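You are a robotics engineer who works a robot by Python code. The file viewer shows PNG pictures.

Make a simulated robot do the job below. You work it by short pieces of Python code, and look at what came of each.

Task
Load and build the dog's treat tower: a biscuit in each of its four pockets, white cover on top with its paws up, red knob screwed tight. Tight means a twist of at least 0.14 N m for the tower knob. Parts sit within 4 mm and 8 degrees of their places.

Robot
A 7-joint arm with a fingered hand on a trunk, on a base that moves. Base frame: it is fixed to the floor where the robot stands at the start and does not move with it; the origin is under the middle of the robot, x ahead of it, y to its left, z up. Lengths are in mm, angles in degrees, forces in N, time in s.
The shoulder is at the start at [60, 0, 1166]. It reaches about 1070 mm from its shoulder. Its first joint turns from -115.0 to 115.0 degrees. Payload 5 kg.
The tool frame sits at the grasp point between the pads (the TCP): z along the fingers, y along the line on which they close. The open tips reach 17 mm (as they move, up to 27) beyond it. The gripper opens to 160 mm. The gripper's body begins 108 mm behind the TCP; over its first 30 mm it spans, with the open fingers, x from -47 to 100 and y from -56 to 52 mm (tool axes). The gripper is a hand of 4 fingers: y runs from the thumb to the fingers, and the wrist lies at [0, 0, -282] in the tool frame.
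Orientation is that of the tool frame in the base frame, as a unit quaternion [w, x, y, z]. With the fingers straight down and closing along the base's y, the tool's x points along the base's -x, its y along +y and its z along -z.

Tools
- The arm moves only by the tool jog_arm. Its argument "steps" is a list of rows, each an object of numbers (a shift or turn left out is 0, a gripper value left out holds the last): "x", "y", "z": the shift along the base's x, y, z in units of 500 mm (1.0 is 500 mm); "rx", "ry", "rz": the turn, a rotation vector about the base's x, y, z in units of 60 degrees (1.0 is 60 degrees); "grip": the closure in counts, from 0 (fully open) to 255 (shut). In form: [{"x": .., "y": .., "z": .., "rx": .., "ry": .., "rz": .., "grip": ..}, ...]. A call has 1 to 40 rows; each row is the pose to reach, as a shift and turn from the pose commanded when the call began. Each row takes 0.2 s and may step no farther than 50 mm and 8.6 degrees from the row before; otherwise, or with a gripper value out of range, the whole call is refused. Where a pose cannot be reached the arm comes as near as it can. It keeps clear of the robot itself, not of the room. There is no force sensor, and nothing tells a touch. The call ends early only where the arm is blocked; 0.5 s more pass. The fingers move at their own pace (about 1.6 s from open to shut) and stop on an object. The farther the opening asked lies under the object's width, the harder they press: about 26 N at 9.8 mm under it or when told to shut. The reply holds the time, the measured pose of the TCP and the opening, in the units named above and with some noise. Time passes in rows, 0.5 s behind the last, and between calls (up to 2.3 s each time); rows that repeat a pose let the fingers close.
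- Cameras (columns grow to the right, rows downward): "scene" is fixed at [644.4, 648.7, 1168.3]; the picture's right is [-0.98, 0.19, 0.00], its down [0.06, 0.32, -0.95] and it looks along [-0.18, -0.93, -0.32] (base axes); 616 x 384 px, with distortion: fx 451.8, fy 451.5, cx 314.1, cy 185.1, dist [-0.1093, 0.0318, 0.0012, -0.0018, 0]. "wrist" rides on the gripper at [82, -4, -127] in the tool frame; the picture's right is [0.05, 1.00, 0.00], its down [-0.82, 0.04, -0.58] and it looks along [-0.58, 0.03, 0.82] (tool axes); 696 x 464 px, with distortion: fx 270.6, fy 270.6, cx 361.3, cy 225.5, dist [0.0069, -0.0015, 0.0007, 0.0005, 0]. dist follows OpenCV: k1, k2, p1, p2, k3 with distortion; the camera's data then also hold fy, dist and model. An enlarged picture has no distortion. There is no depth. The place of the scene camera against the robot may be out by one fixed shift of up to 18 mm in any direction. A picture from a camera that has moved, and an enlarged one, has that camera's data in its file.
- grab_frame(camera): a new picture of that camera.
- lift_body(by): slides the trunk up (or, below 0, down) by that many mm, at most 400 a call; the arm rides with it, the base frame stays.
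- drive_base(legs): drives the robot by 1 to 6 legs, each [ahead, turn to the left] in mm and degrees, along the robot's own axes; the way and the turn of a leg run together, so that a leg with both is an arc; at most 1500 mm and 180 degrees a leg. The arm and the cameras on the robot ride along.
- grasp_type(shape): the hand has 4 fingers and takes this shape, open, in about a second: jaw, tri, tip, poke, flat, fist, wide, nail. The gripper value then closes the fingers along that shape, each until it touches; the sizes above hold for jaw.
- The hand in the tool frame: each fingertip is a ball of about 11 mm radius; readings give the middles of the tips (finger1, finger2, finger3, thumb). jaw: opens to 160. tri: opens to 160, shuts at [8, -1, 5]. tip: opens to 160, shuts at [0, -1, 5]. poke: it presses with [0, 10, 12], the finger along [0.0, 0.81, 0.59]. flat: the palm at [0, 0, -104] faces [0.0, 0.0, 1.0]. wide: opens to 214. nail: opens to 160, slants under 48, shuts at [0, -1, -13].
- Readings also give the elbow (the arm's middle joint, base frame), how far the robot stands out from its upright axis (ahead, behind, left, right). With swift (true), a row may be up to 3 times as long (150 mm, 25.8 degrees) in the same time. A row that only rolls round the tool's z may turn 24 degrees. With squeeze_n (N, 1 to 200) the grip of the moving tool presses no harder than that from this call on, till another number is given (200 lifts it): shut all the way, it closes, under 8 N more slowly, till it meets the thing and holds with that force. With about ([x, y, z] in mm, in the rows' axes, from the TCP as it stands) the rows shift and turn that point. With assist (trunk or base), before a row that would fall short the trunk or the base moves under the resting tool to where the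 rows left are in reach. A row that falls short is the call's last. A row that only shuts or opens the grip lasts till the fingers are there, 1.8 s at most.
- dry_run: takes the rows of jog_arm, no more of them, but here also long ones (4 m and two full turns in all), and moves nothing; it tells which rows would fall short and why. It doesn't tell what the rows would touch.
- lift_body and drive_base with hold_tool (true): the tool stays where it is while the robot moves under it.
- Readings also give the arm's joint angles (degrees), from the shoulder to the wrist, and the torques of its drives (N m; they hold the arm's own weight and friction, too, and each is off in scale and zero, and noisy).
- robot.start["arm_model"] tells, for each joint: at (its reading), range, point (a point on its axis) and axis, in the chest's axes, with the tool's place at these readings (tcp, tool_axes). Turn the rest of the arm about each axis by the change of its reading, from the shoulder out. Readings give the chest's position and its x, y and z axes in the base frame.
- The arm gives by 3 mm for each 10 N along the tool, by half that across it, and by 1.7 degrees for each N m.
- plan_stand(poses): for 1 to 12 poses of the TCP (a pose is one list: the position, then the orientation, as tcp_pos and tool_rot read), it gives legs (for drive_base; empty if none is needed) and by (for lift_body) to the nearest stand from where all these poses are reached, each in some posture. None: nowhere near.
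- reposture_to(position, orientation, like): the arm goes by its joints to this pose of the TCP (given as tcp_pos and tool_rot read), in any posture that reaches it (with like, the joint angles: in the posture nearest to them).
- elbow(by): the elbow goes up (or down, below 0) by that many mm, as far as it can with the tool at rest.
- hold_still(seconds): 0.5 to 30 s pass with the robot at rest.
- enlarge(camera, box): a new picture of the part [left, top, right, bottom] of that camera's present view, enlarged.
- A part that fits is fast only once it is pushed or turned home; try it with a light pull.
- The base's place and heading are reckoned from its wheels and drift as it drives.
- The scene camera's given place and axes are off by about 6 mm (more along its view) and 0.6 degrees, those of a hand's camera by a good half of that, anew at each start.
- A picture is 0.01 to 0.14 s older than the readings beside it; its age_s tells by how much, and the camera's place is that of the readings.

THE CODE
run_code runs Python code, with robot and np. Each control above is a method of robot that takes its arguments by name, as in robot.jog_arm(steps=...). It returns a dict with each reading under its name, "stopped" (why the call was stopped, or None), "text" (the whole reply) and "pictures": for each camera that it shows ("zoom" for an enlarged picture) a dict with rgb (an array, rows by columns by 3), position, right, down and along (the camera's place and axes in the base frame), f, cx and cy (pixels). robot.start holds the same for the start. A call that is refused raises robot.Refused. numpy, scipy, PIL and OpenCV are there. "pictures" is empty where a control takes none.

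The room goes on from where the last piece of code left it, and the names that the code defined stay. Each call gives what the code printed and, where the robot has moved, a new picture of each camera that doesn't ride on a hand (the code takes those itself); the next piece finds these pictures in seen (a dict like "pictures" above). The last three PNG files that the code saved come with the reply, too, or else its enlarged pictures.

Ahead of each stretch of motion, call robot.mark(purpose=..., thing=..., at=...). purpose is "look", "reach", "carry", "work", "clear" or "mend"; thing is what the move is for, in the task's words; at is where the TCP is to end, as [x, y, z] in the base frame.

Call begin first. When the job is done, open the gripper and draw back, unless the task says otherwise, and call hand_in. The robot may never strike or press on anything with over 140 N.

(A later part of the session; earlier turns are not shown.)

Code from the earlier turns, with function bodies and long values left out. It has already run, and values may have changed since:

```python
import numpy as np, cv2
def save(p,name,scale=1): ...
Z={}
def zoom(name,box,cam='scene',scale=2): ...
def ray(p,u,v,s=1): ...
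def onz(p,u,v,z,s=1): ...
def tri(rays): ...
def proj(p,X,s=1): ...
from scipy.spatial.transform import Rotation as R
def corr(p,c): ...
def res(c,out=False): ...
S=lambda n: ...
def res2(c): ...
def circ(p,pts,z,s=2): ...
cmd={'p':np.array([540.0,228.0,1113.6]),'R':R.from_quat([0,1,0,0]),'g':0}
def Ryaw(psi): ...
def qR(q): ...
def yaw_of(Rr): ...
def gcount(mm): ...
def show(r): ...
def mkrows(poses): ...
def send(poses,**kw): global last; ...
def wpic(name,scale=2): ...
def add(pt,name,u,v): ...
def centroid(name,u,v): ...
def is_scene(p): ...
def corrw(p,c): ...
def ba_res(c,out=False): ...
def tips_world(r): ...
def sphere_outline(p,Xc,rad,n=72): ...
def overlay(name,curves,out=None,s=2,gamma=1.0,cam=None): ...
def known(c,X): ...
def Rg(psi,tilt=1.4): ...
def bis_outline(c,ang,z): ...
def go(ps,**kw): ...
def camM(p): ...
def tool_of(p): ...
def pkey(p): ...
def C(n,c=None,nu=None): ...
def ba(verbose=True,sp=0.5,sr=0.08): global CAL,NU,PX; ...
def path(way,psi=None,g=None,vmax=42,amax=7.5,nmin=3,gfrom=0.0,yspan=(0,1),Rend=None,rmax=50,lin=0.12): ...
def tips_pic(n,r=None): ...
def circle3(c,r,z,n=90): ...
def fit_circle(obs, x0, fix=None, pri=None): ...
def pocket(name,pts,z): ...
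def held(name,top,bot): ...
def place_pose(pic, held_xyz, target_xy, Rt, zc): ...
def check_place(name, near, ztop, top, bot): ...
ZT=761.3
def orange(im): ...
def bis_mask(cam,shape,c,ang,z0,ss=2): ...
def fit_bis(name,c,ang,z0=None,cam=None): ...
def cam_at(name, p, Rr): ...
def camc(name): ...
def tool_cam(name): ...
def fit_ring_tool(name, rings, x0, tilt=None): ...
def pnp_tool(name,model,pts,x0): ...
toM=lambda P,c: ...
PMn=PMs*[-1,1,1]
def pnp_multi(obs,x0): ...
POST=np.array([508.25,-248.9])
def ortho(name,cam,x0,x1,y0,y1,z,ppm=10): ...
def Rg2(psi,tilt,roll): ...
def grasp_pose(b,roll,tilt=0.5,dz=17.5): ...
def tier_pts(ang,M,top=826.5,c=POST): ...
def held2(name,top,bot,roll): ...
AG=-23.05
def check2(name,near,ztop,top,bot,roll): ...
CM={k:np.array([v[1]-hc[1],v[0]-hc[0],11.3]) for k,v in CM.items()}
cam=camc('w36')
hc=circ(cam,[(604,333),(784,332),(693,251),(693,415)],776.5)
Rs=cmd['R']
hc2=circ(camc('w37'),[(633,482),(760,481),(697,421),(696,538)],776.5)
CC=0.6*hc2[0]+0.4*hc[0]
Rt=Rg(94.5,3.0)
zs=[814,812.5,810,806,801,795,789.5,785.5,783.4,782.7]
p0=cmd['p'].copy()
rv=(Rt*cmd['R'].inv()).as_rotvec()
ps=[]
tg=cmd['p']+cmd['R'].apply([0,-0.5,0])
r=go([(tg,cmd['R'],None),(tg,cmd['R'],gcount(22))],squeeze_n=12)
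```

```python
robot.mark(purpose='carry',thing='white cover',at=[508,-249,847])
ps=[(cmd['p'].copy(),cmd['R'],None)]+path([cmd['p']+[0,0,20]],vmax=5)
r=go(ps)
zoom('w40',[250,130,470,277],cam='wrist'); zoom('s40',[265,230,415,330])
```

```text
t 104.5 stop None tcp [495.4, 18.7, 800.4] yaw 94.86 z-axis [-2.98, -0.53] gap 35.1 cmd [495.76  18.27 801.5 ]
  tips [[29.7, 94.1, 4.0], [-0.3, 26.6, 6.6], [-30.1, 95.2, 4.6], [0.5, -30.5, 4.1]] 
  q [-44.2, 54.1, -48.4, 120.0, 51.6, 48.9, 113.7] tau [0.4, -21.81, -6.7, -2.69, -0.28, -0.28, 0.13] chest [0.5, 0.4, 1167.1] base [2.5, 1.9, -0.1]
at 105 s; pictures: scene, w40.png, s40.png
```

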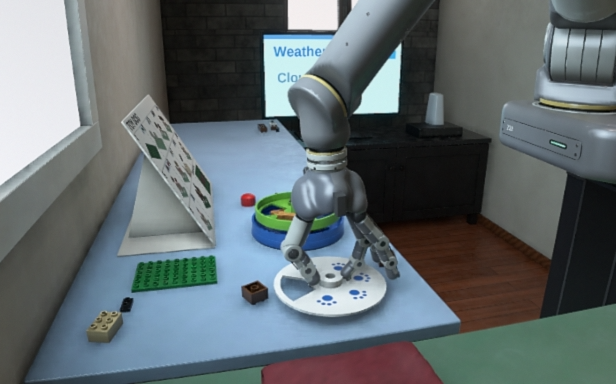

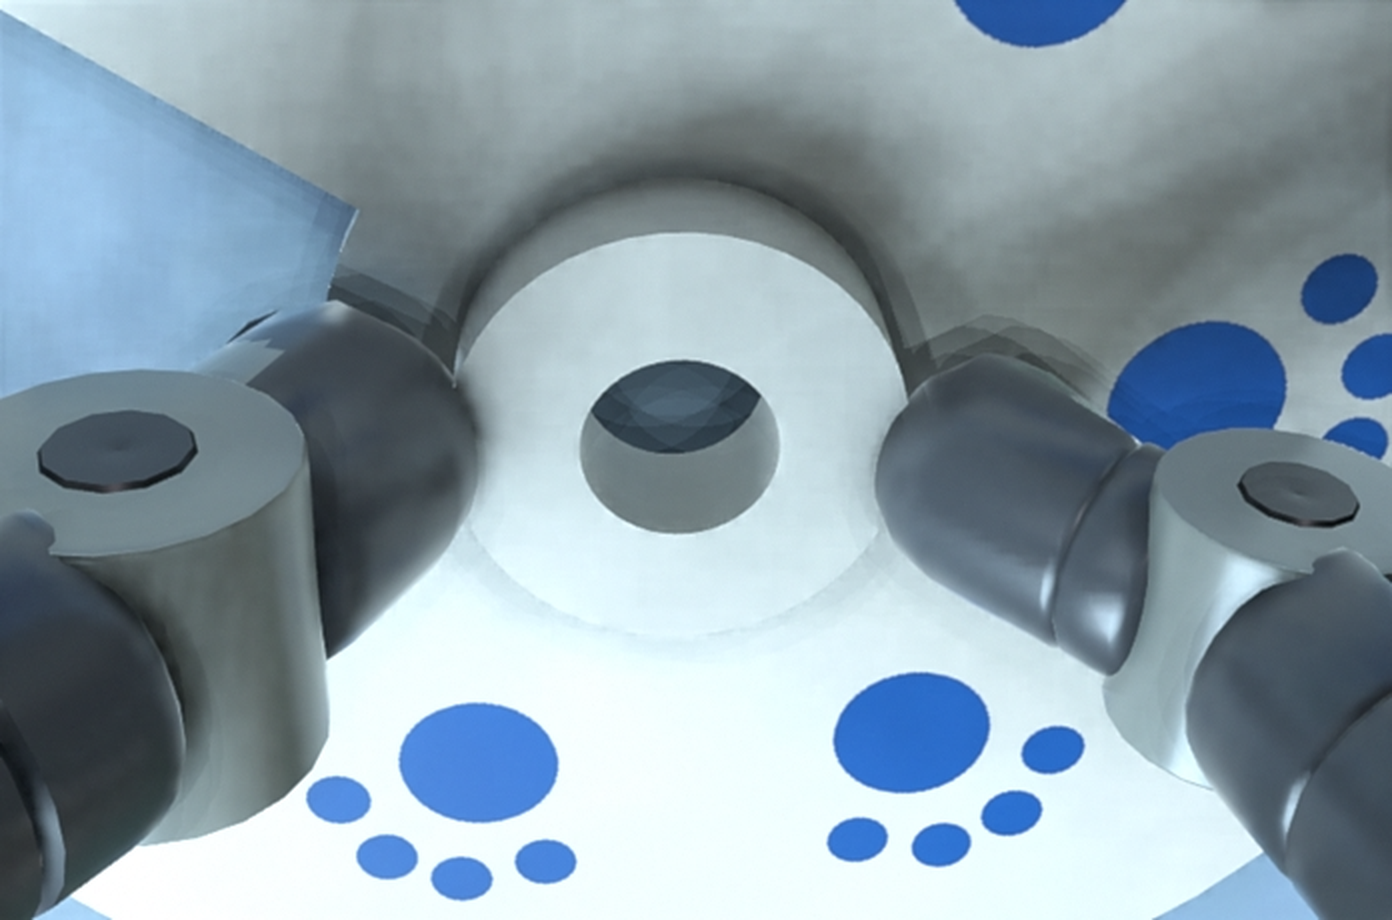

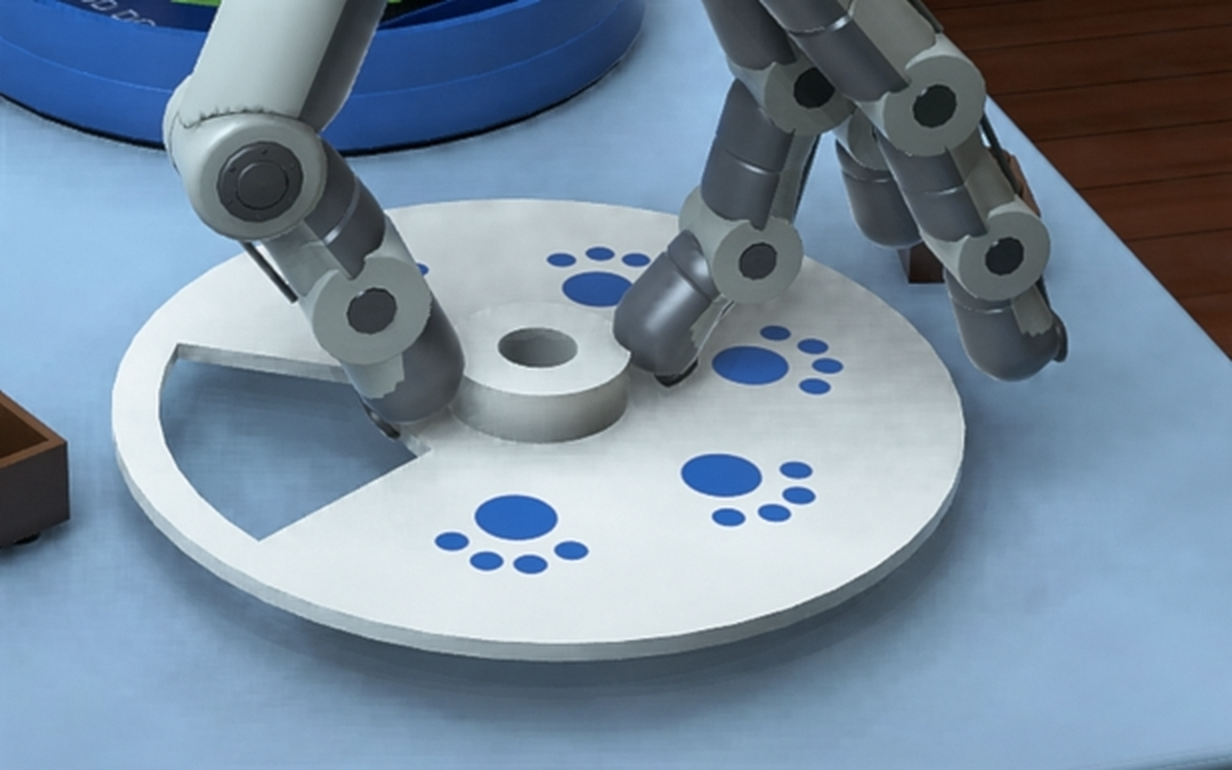

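```python
CM2={k:v*[-1,-1,1] for k,v in CM.items()}
def cover_pose(tag,x0):
    n=tag+'w'; zoom(n,[195,50,515,290],cam='wrist'); cam=tool_cam(n); x=np.array(x0,float)
    M=[];P=[]
    im=Z[n]['rgb'].astype(float); m=((im[...,2]-im[...,0])>60)&(im[...,0]<110)
    k,lab,st,ce=cv2.connectedComponentsWithStats(m.astype(np.uint8))
    for key in 'ABDE':
        q=proj(cam,R.from_rotvec(np.radians(x[3:])).apply(CM2[key])+x[:3],1)[0]
        l=lab[int(q[1]),int(q[0])]
        if l>0 and st[l,4]<6000: M.append(CM2[key]); P.append((ce[l]+.5)*2-.5)
    return n,M,P
n,M,P=cover_pose('w40',[0.5,-1.3,7.5,4,0,0]); print(len(M),np.array(P))
xc,e=pnp_multi([(n,M,P),('w40',[[0,0,0],CM2['w4']],[(680,447),(358,208)])],[0.5,-1.3,7.5,4,0,0]); print(xc,e)
n9,M9,P9='w39',[CM2['E'],CM2['D'],[0,0,0],CM2['w4']],[centroid('w39',484,767),centroid('w39',918,740),(686,453),(366,212)]
print(pnp_multi([(n9,M9,P9)],[0.5,-1.3,7.5,4,0,0]))
```

```text
4 [[570.89 206.76]
 [931.18 266.73]
 [847.15 754.96]
 [581.85 773.34]]
[ 1.19 -1.55  7.05  3.57 -0.44  2.98] [ 0.45  0.11  0.25 -0.32 -0.14 -0.02  0.24  0.05 -0.65 -0.25 -0.22  0.45]
(array([ 1.25, -0.82,  5.92,  3.01, -0.29,  3.16]), array([ 0.01, -0.07, -0.02,  0.07,  0.07, -0.07, -0.06,  0.06]))
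at 105 s; pictures: w40w.png
```

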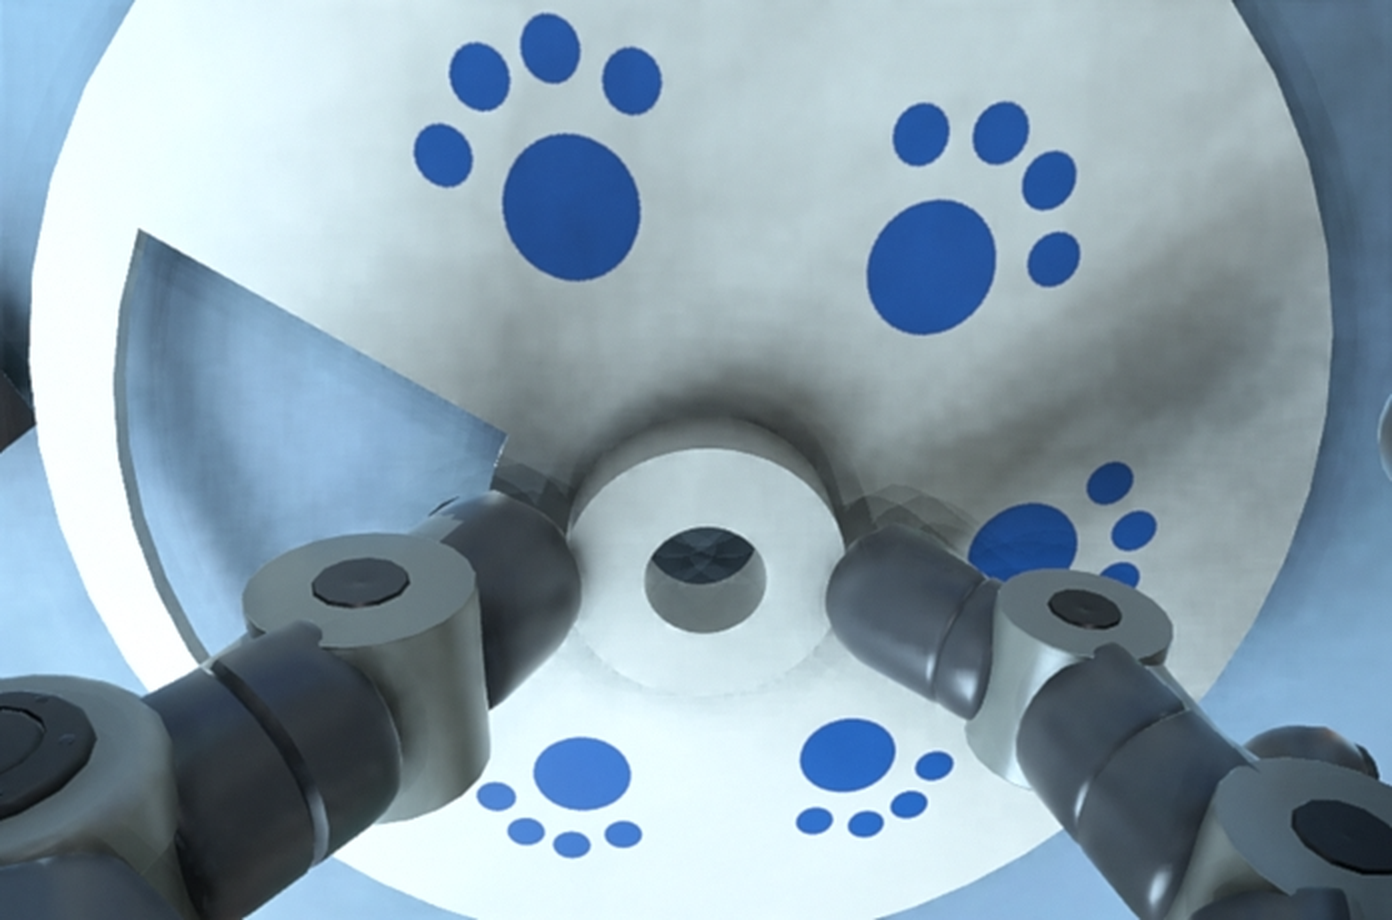

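```python
Rc=R.from_rotvec(np.radians([3.45,-0.2,0]))
Rt=Ryaw(135)*Rc.inv()
bot=xc[:3]+Rc.apply([0,0,15.3])
tg=np.r_[POST,860.5]-Rt.apply(bot)-np.array([0,0,0.8]); print(tg)
robot.mark(purpose='carry',thing='white cover',at=[round(float(tg[0]),1),round(float(tg[1]),1),848.5])
p0=cmd['p'].copy()
ps=path([[p0[0]+1,p0[1]-30,893],[tg[0],tg[1]+25,893],tg],Rend=Rt,vmax=36,amax=6,yspan=(0.0,0.95),rmax=45); print(len(ps),[np.round(p[0]).tolist() for p in ps])
r=go(ps)
zoom('w41',[250,130,470,277],cam='wrist'); n,M,P=cover_pose('w41',xc); zoom('s41',[240,160,360,235])
xc2,e=pnp_multi([(n,M,P)],xc); print(xc2,e)
```

```text
[ 506.6  -248.83  882.13]
14 [[496.0, 16.0, 808.0], [496.0, 12.0, 820.0], [496.0, 6.0, 839.0], [496.0, -3.0, 863.0], [497.0, -23.0, 884.0], [499.0, -54.0, 893.0], [500.0, -89.0, 893.0], [502.0, -123.0, 893.0], [503.0, -156.0, 893.0], [505.0, -186.0, 893.0], [506.0, -211.0, 893.0], [507.0, -231.0, 890.0], [507.0, -243.0, 885.0], [507.0, -249.0, 882.0]]
t 107.7 stop None tcp [506.2, -250.0, 880.8] yaw 134.92 z-axis [-2.27, -2.78] gap 34.8 cmd [ 506.6  -248.83  882.13]
  tips [[30.4, 95.6, 4.0], [-0.3, 26.6, 6.6], [-30.2, 93.9, 3.2], [0.5, -30.5, 4.1]] 
  q [-9.0, 45.2, -45.9, 109.6, 27.6, 51.3, 62.1] tau [-0.57, -24.39, -6.39, -5.81, -0.36, -0.53, 0.12] chest [0.5, 0.2, 1167.1] base [2.5, 1.9, -0.1]
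[ 1.28 -1.59  7.2   3.86 -0.34  2.96] [-0.02  0.08  0.08 -0.15 -0.28  0.11  0.2  -0.03]
at 108 s; pictures: scene, w41.png, w41w.png, s41.png
```

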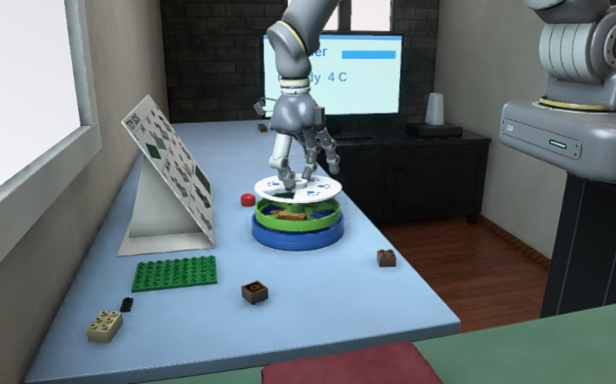

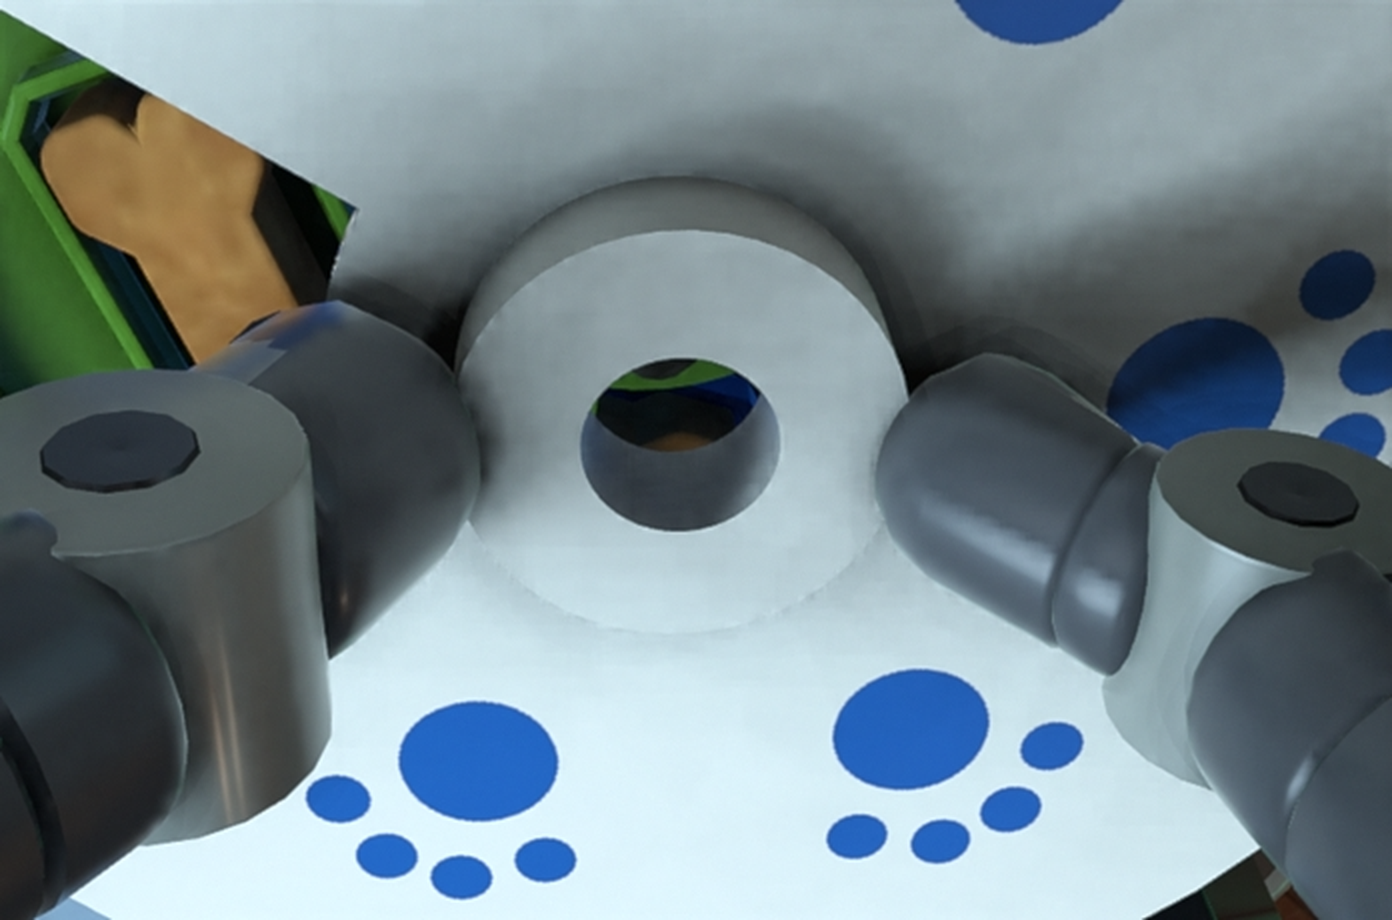

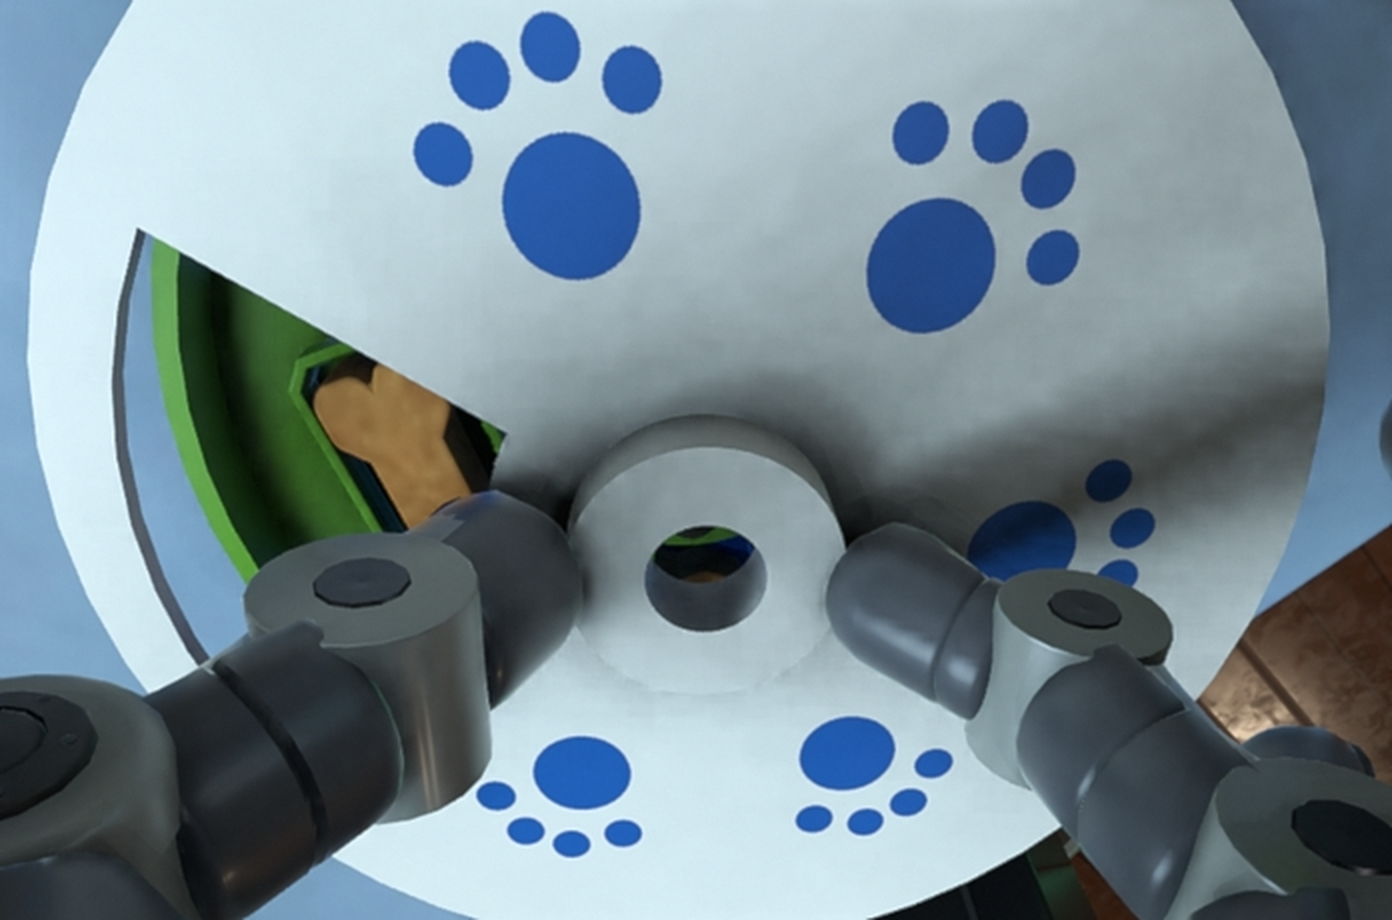

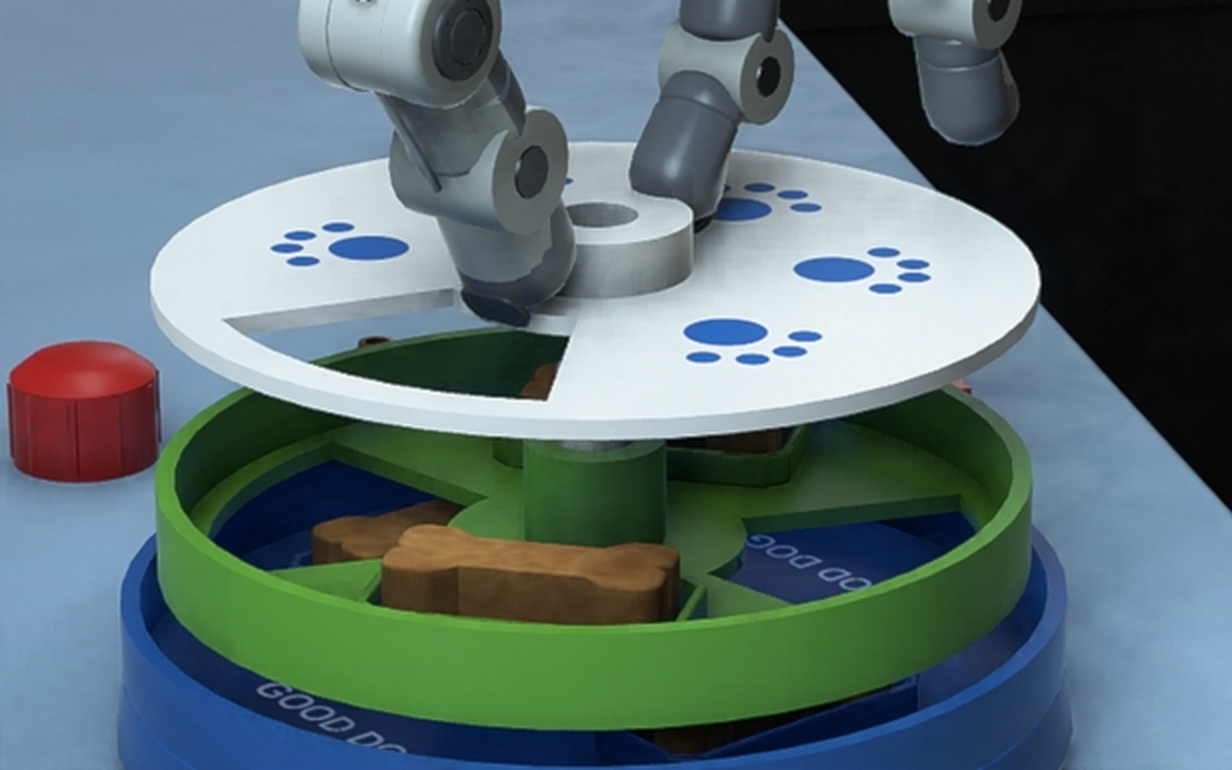

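```python
cam=camc('w41')
Pn=tier_pts(AG,PMn,826.9,c=POST+[-0.3,-0.1])
print(proj(cam,Pn,2).round(0).tolist()); 
print([onz(cam,*p,811.2,2) for p in[(12,89),(3,143)]],Pn[3],Pn[4])
hubw=cmd['p']+[0,0,0.8]+cmd['R'].apply(xc2[:3]); print('hub top by cmd',hubw)
overlay('s41',[circle3(POST,92,hubw[2]-11.3),circle3(POST,8.6,hubw[2]),(circle3(POST,92,820.9),(255,255,0))],out='o1')
overlay('w41',[np.vstack([Pn,Pn[:1]]),circle3(POST,32,805)],out='o2',cam=cam,gamma=0.7)
```

```text
[[480.0, 458.0], [275.0, 35.0], [216.0, 10.0], [22.0, 82.0], [6.0, 134.0], [247.0, 534.0], [296.0, 550.0], [461.0, 497.0]]
[array([ 564.02, -202.35,  811.2 ]), array([ 561.04, -196.4 ,  811.2 ])] [ 563.69 -203.82  811.2 ] [ 561.38 -197.51  811.2 ]
hub top by cmd [ 508.34 -248.94  875.65]
at 108 s; pictures: o1.png, o2.png
```

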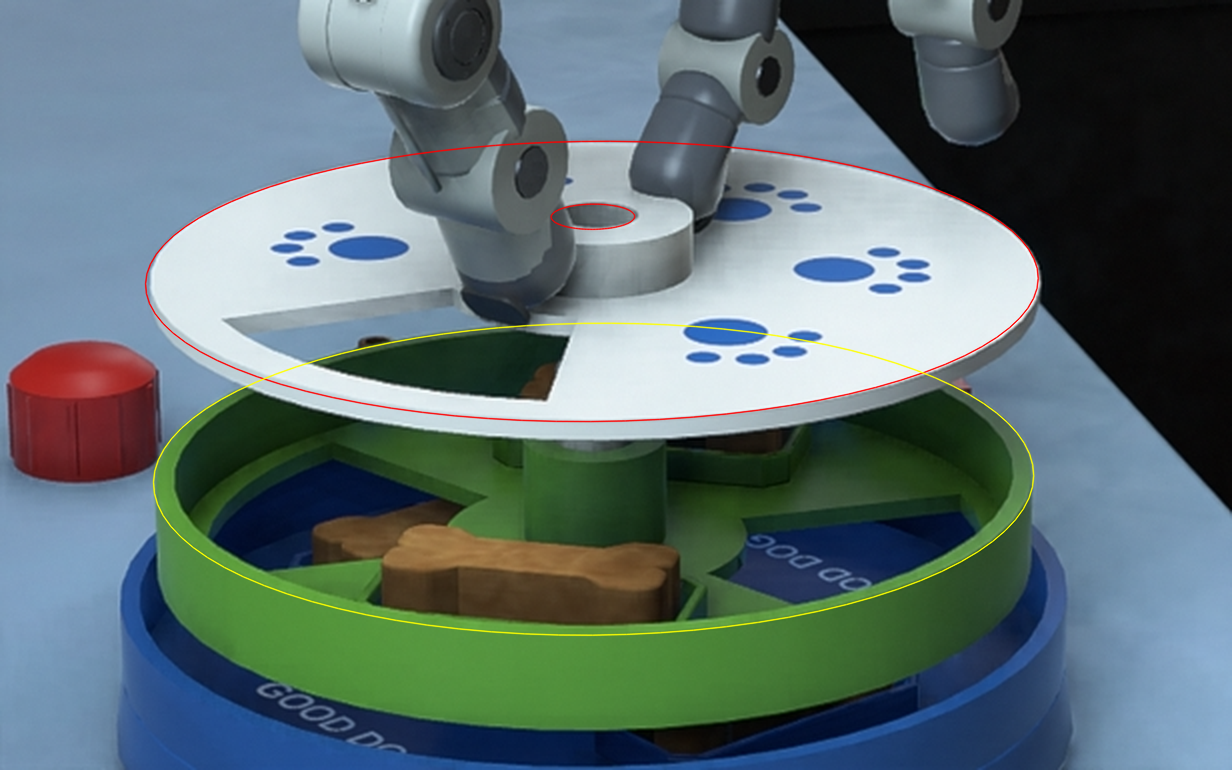

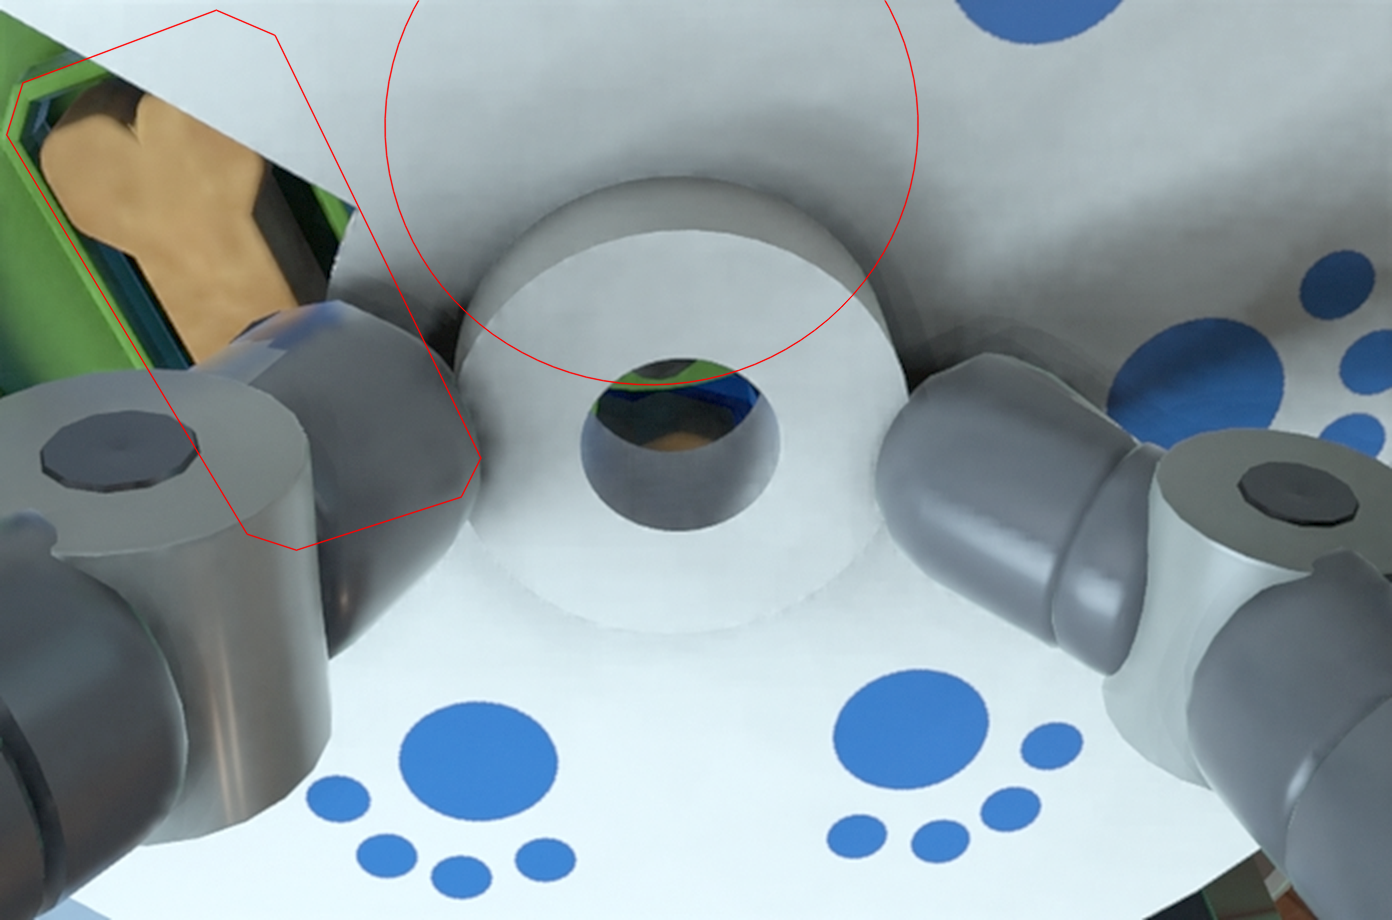

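```python
r=go(path([cmd['p']+[0.6,0.9,-14.3]],vmax=6))
zoom('w42',[315,165,405,225],cam='wrist'); zoom('s42',[240,160,360,235])
```

```text
t 109.0 stop None tcp [507.5, -247.8, 867.6] yaw 134.81 z-axis [-2.17, -2.82] gap 34.8 cmd [ 507.2  -247.93  867.83]
  tips [[30.4, 95.6, 4.0], [-0.3, 26.6, 6.6], [-30.2, 93.9, 3.2], [0.5, -30.5, 4.1]] 
  q [-8.3, 46.6, -44.7, 109.6, 29.3, 49.7, 61.9] tau [-0.37, -23.85, -5.99, -5.77, -0.31, -0.44, 0.08] chest [0.5, 0.1, 1167.1] base [2.5, 1.9, -0.1]
at 109 s; pictures: scene, w42.png, s42.png
```

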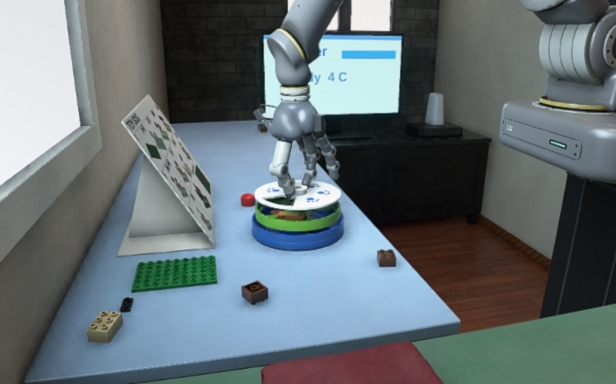

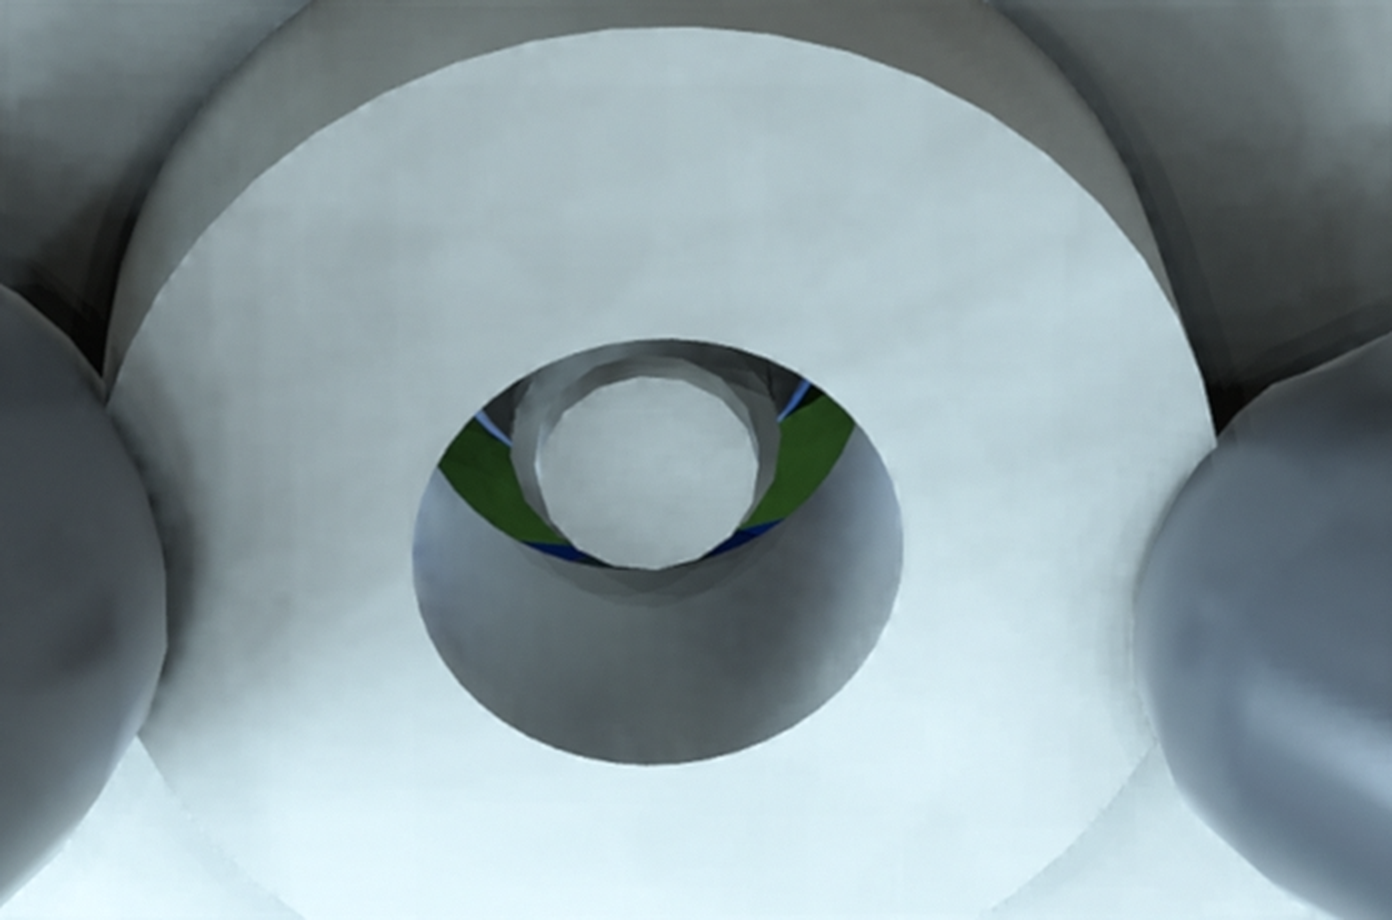

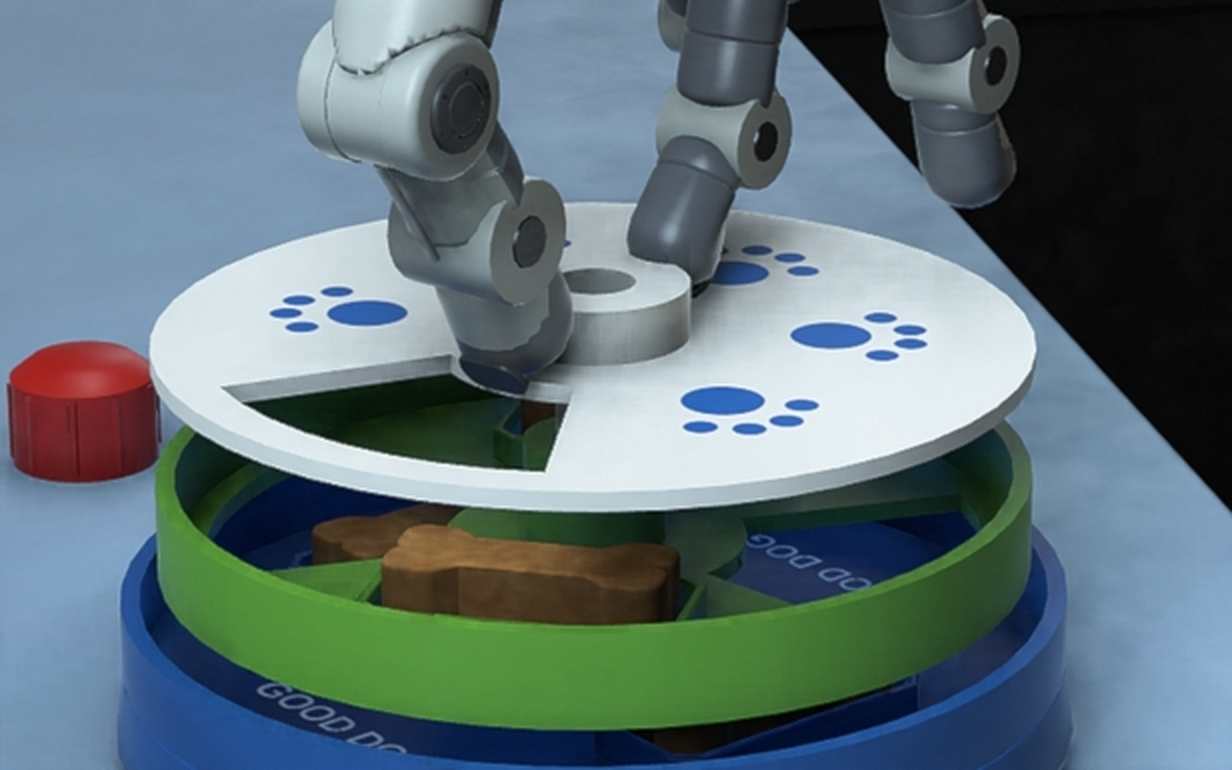

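```python
cam=camc('w42'); zh=875.65-14.3
h=circ(cam,[(412,558),(903,545),(662,338),(655,766)],zh); t=circ(cam,[(537,470),(759,470),(650,376),(648,568)],856); print(h,t)
d=t[0]-h[0]; print(d)
assert np.hypot(*d)<1.5
tg=cmd['p']+[d[0],d[1],0]; tg[2]=cmd['p'][2]-(zh-15.3-826.9)+0.1
ps=path([cmd['p']+[d[0],d[1],-1.5],tg],vmax=4.5); print(tg,len(ps)); r=go(ps)
zoom('w43',[250,130,470,277],cam='wrist'); zoom('s43',[240,170,360,250])
```

```text
(array([ 508.53, -248.03]), np.float64(8.7), array([-0.02, -0.02,  0.02,  0.02])) (array([ 508.97, -248.25]), np.float64(4.0), array([ 0.03,  0.03, -0.03, -0.03]))
[ 0.45 -0.22]
[ 507.64 -248.15  848.78] 7
t 110.6 stop None tcp [507.0, -247.4, 847.6] yaw 134.81 z-axis [-2.17, -2.82] gap 34.8 cmd [ 507.64 -248.15  848.78]
  tips [[30.4, 95.6, 4.0], [-0.3, 26.6, 6.6], [-30.2, 93.9, 3.2], [0.5, -30.5, 4.1]] 
  q [-7.1, 48.4, -43.0, 109.3, 31.6, 47.8, 61.4] tau [0.11, -24.45, -7.28, -5.0, -0.49, -0.47, 0.06] chest [0.5, 0.2, 1167.1] base [2.5, 1.9, -0.1]
at 111 s; pictures: scene, w43.png, s43.png
```

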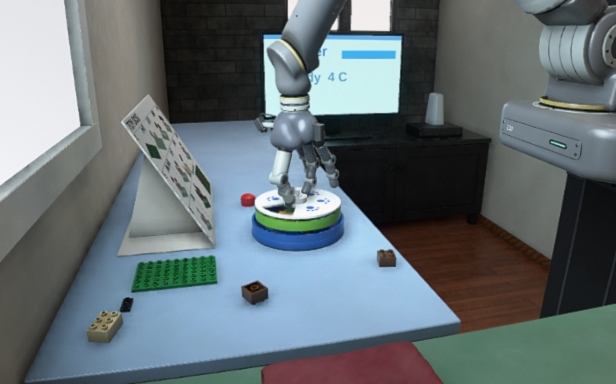

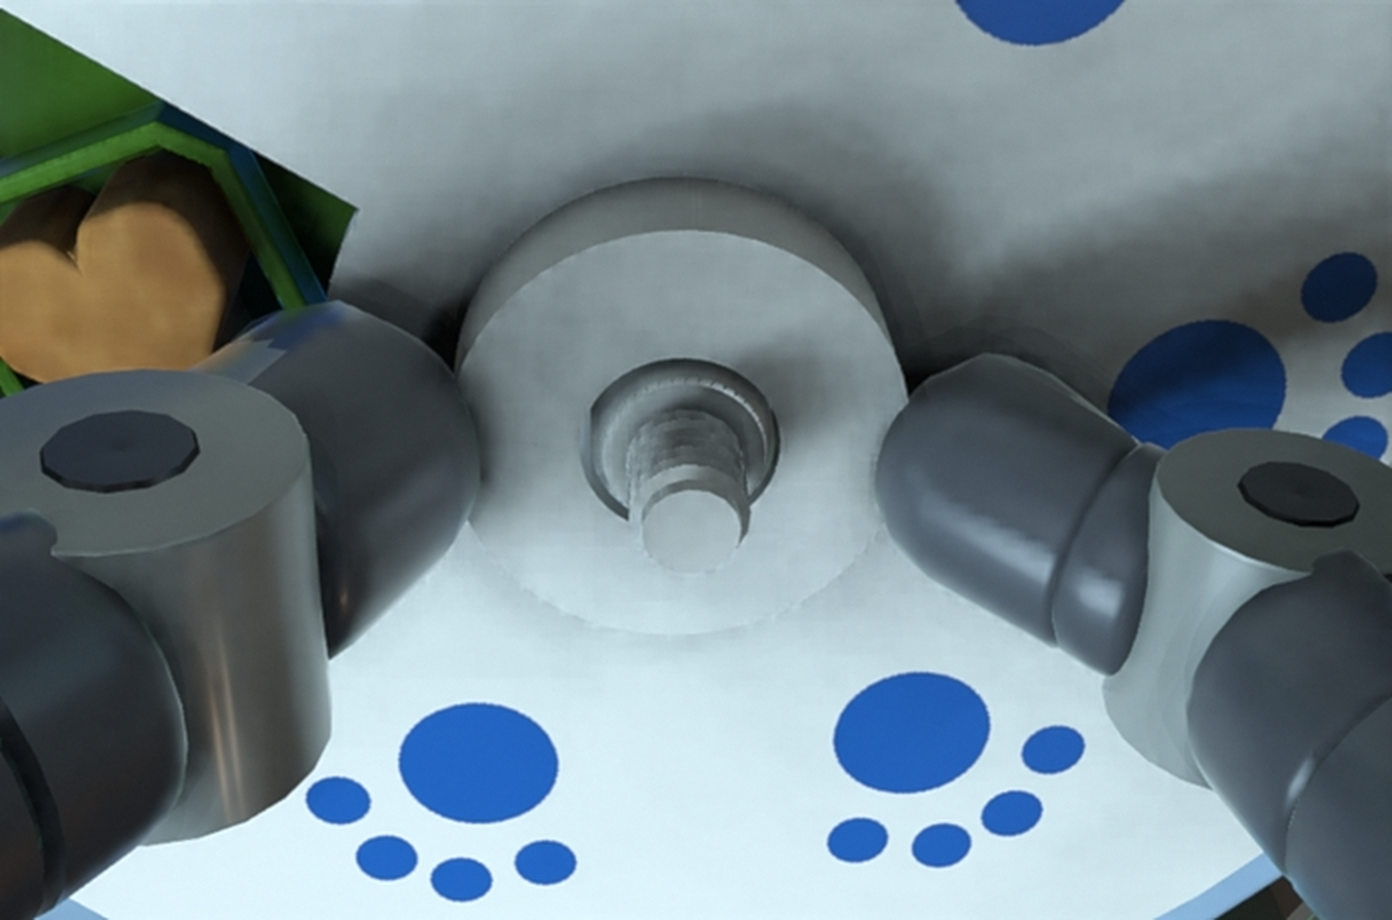

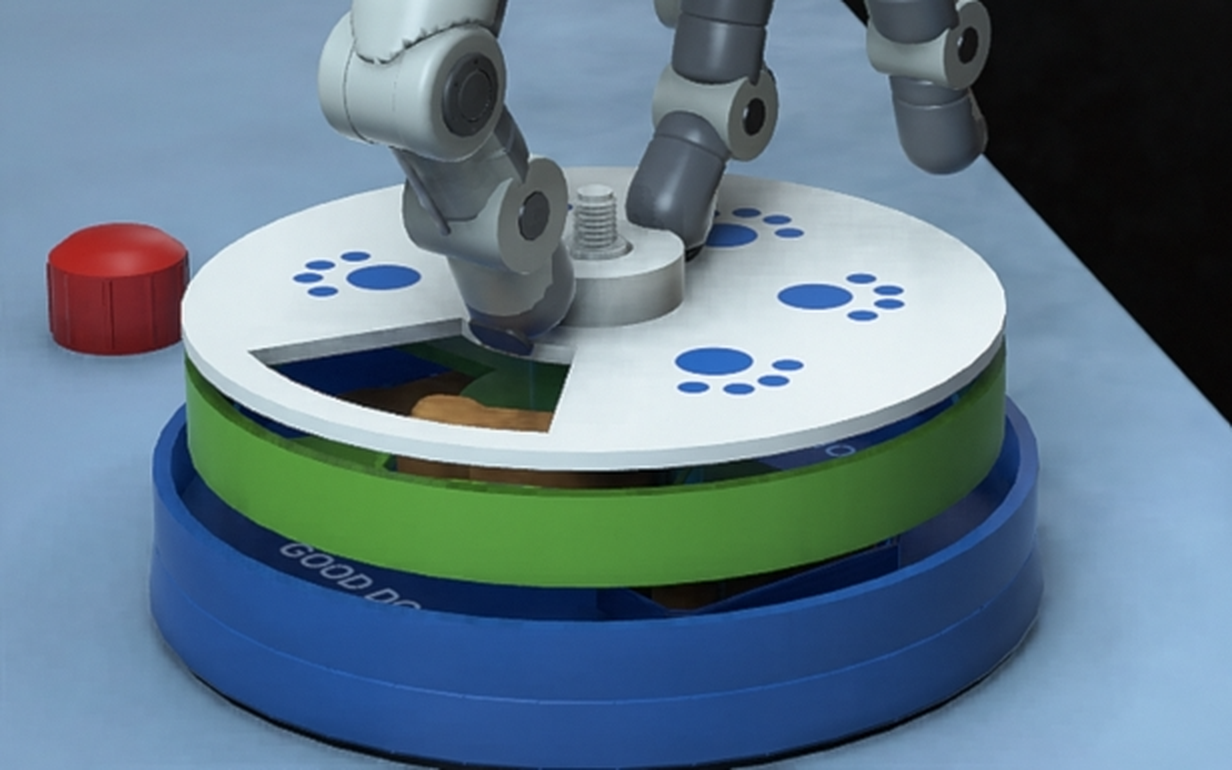

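```python
x,e=fit_circle([('green',[(140,628),(314,622),(227,655),(170,648),(290,643)]),('w9k',[(1050,208),(985,222),(1115,226),(948,255)])],[600,-430,18,ZT],fix={3:ZT}); print('knob foot',x,e); KC=x[:2]
x,e=fit_circle([('green',[(135,528),(314,524),(225,555)]),('w9k',[(936,385),(1146,381),(1042,322)])],[600,-430,18,782]); print('knob top edge',x,e)
for z in(785,787,789): print(z,proj(C('green'),[KC[0],KC[1],z],2))
robot.mark(purpose='clear',thing='white cover',at=[508,-250,895])
p0=cmd['p']+[0,0,-0.3]
r=go([(p0,cmd['R'],None),(p0,cmd['R'],gcount(58))])
zoom('w44',[250,130,470,277],cam='wrist'); zoom('s44',[240,170,360,250])
Rt=Rg(-135,2.0); tg=np.r_[KC,0]-Rt.apply([0.7,-0.9,5]); tg[2]=822
robot.mark(purpose='reach',thing='red knob',at=[round(float(tg[0]),1),round(float(tg[1]),1),780.5])
ps=path([[p0[0],p0[1],895],[tg[0]-8,tg[1]+15,885],tg],Rend=Rt,vmax=40,amax=8.2,yspan=(0.08,0.92),rmax=24); print(len(ps),[np.round(p[0]).tolist()+[round(yaw_of(p[1]))] for p in ps])
r=go(ps)
zoom('w45',[250,110,470,257],cam='wrist'); zoom('s45',[225,165,345,245])
```

```text
knob foot [ 607.37 -432.83   17.65  761.3 ] [ 0.14  0.1  -0.17 -0.6  -0.12  0.3  -0.15  0.19 -0.08  0.03]
knob top edge [ 607.01 -432.28   18.01  783.36] [ 0.15  0.19  0.01 -0.15 -0.13 -0.06]
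785 [[222.34 517.  ]]
787 [[221.93 507.78]]
789 [[221.51 498.55]]
t 112.3 stop None tcp [507.1, -247.3, 847.9] yaw 134.81 z-axis [-2.17, -2.82] gap 58.1 cmd [ 507.64 -248.15  848.48]
  tips [[30.1, 122.9, -13.2], [0.1, 40.6, 7.1], [-30.5, 123.0, -12.6], [-0.2, -41.9, 4.5]] 
  q [-7.2, 48.4, -43.0, 109.3, 31.6, 47.8, 61.5] tau [0.52, -24.23, -6.46, -5.75, -0.3, -0.3, 0.13] chest [0.5, 0.2, 1167.1] base [2.5, 1.9, -0.1]
20 [[508.0, -248.0, 852.0, 135], [508.0, -248.0, 858.0, 135], [508.0, -248.0, 868.0, 135], [508.0, -249.0, 880.0, 138], [512.0, -256.0, 891.0, 143], [520.0, -271.0, 894.0, 150], [529.0, -288.0, 893.0, 157], [538.0, -305.0, 892.0, 164], [548.0, -324.0, 891.0, 172], [559.0, -343.0, 889.0, -180], [569.0, -362.0, 888.0, -172], [579.0, -381.0, 887.0, -164], [589.0, -399.0, 886.0, -157], [597.0, -414.0, 880.0, -150], [602.0, -423.0, 866.0, -143], [604.0, -427.0, 852.0, -138], [605.0, -429.0, 840.0, -135], [606.0, -432.0, 831.0, -135], [607.0, -433.0, 825.0, -135], [607.0, -434.0, 822.0, -135]]
t 116.7 stop None tcp [606.7, -434.6, 821.5] yaw -134.72 z-axis [1.63, -0.93] gap 58.4 cmd [ 607.39 -433.84  822.  ]
  tips [[29.5, 124.6, -15.0], [0.1, 40.6, 7.1], [-30.7, 121.7, -11.5], [-0.2, -41.9, 4.5]] 
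  q [28.6, 62.4, -17.8, 67.8, 4.7, 59.4, -20.9] tau [-1.32, -33.53, -2.56, -9.61, -0.13, -0.44, 0.12] chest [0.5, -0.0, 1167.1] base [2.5, 1.9, -0.1]
at 117 s; pictures: scene, s44.png, w45.png, s45.png
```

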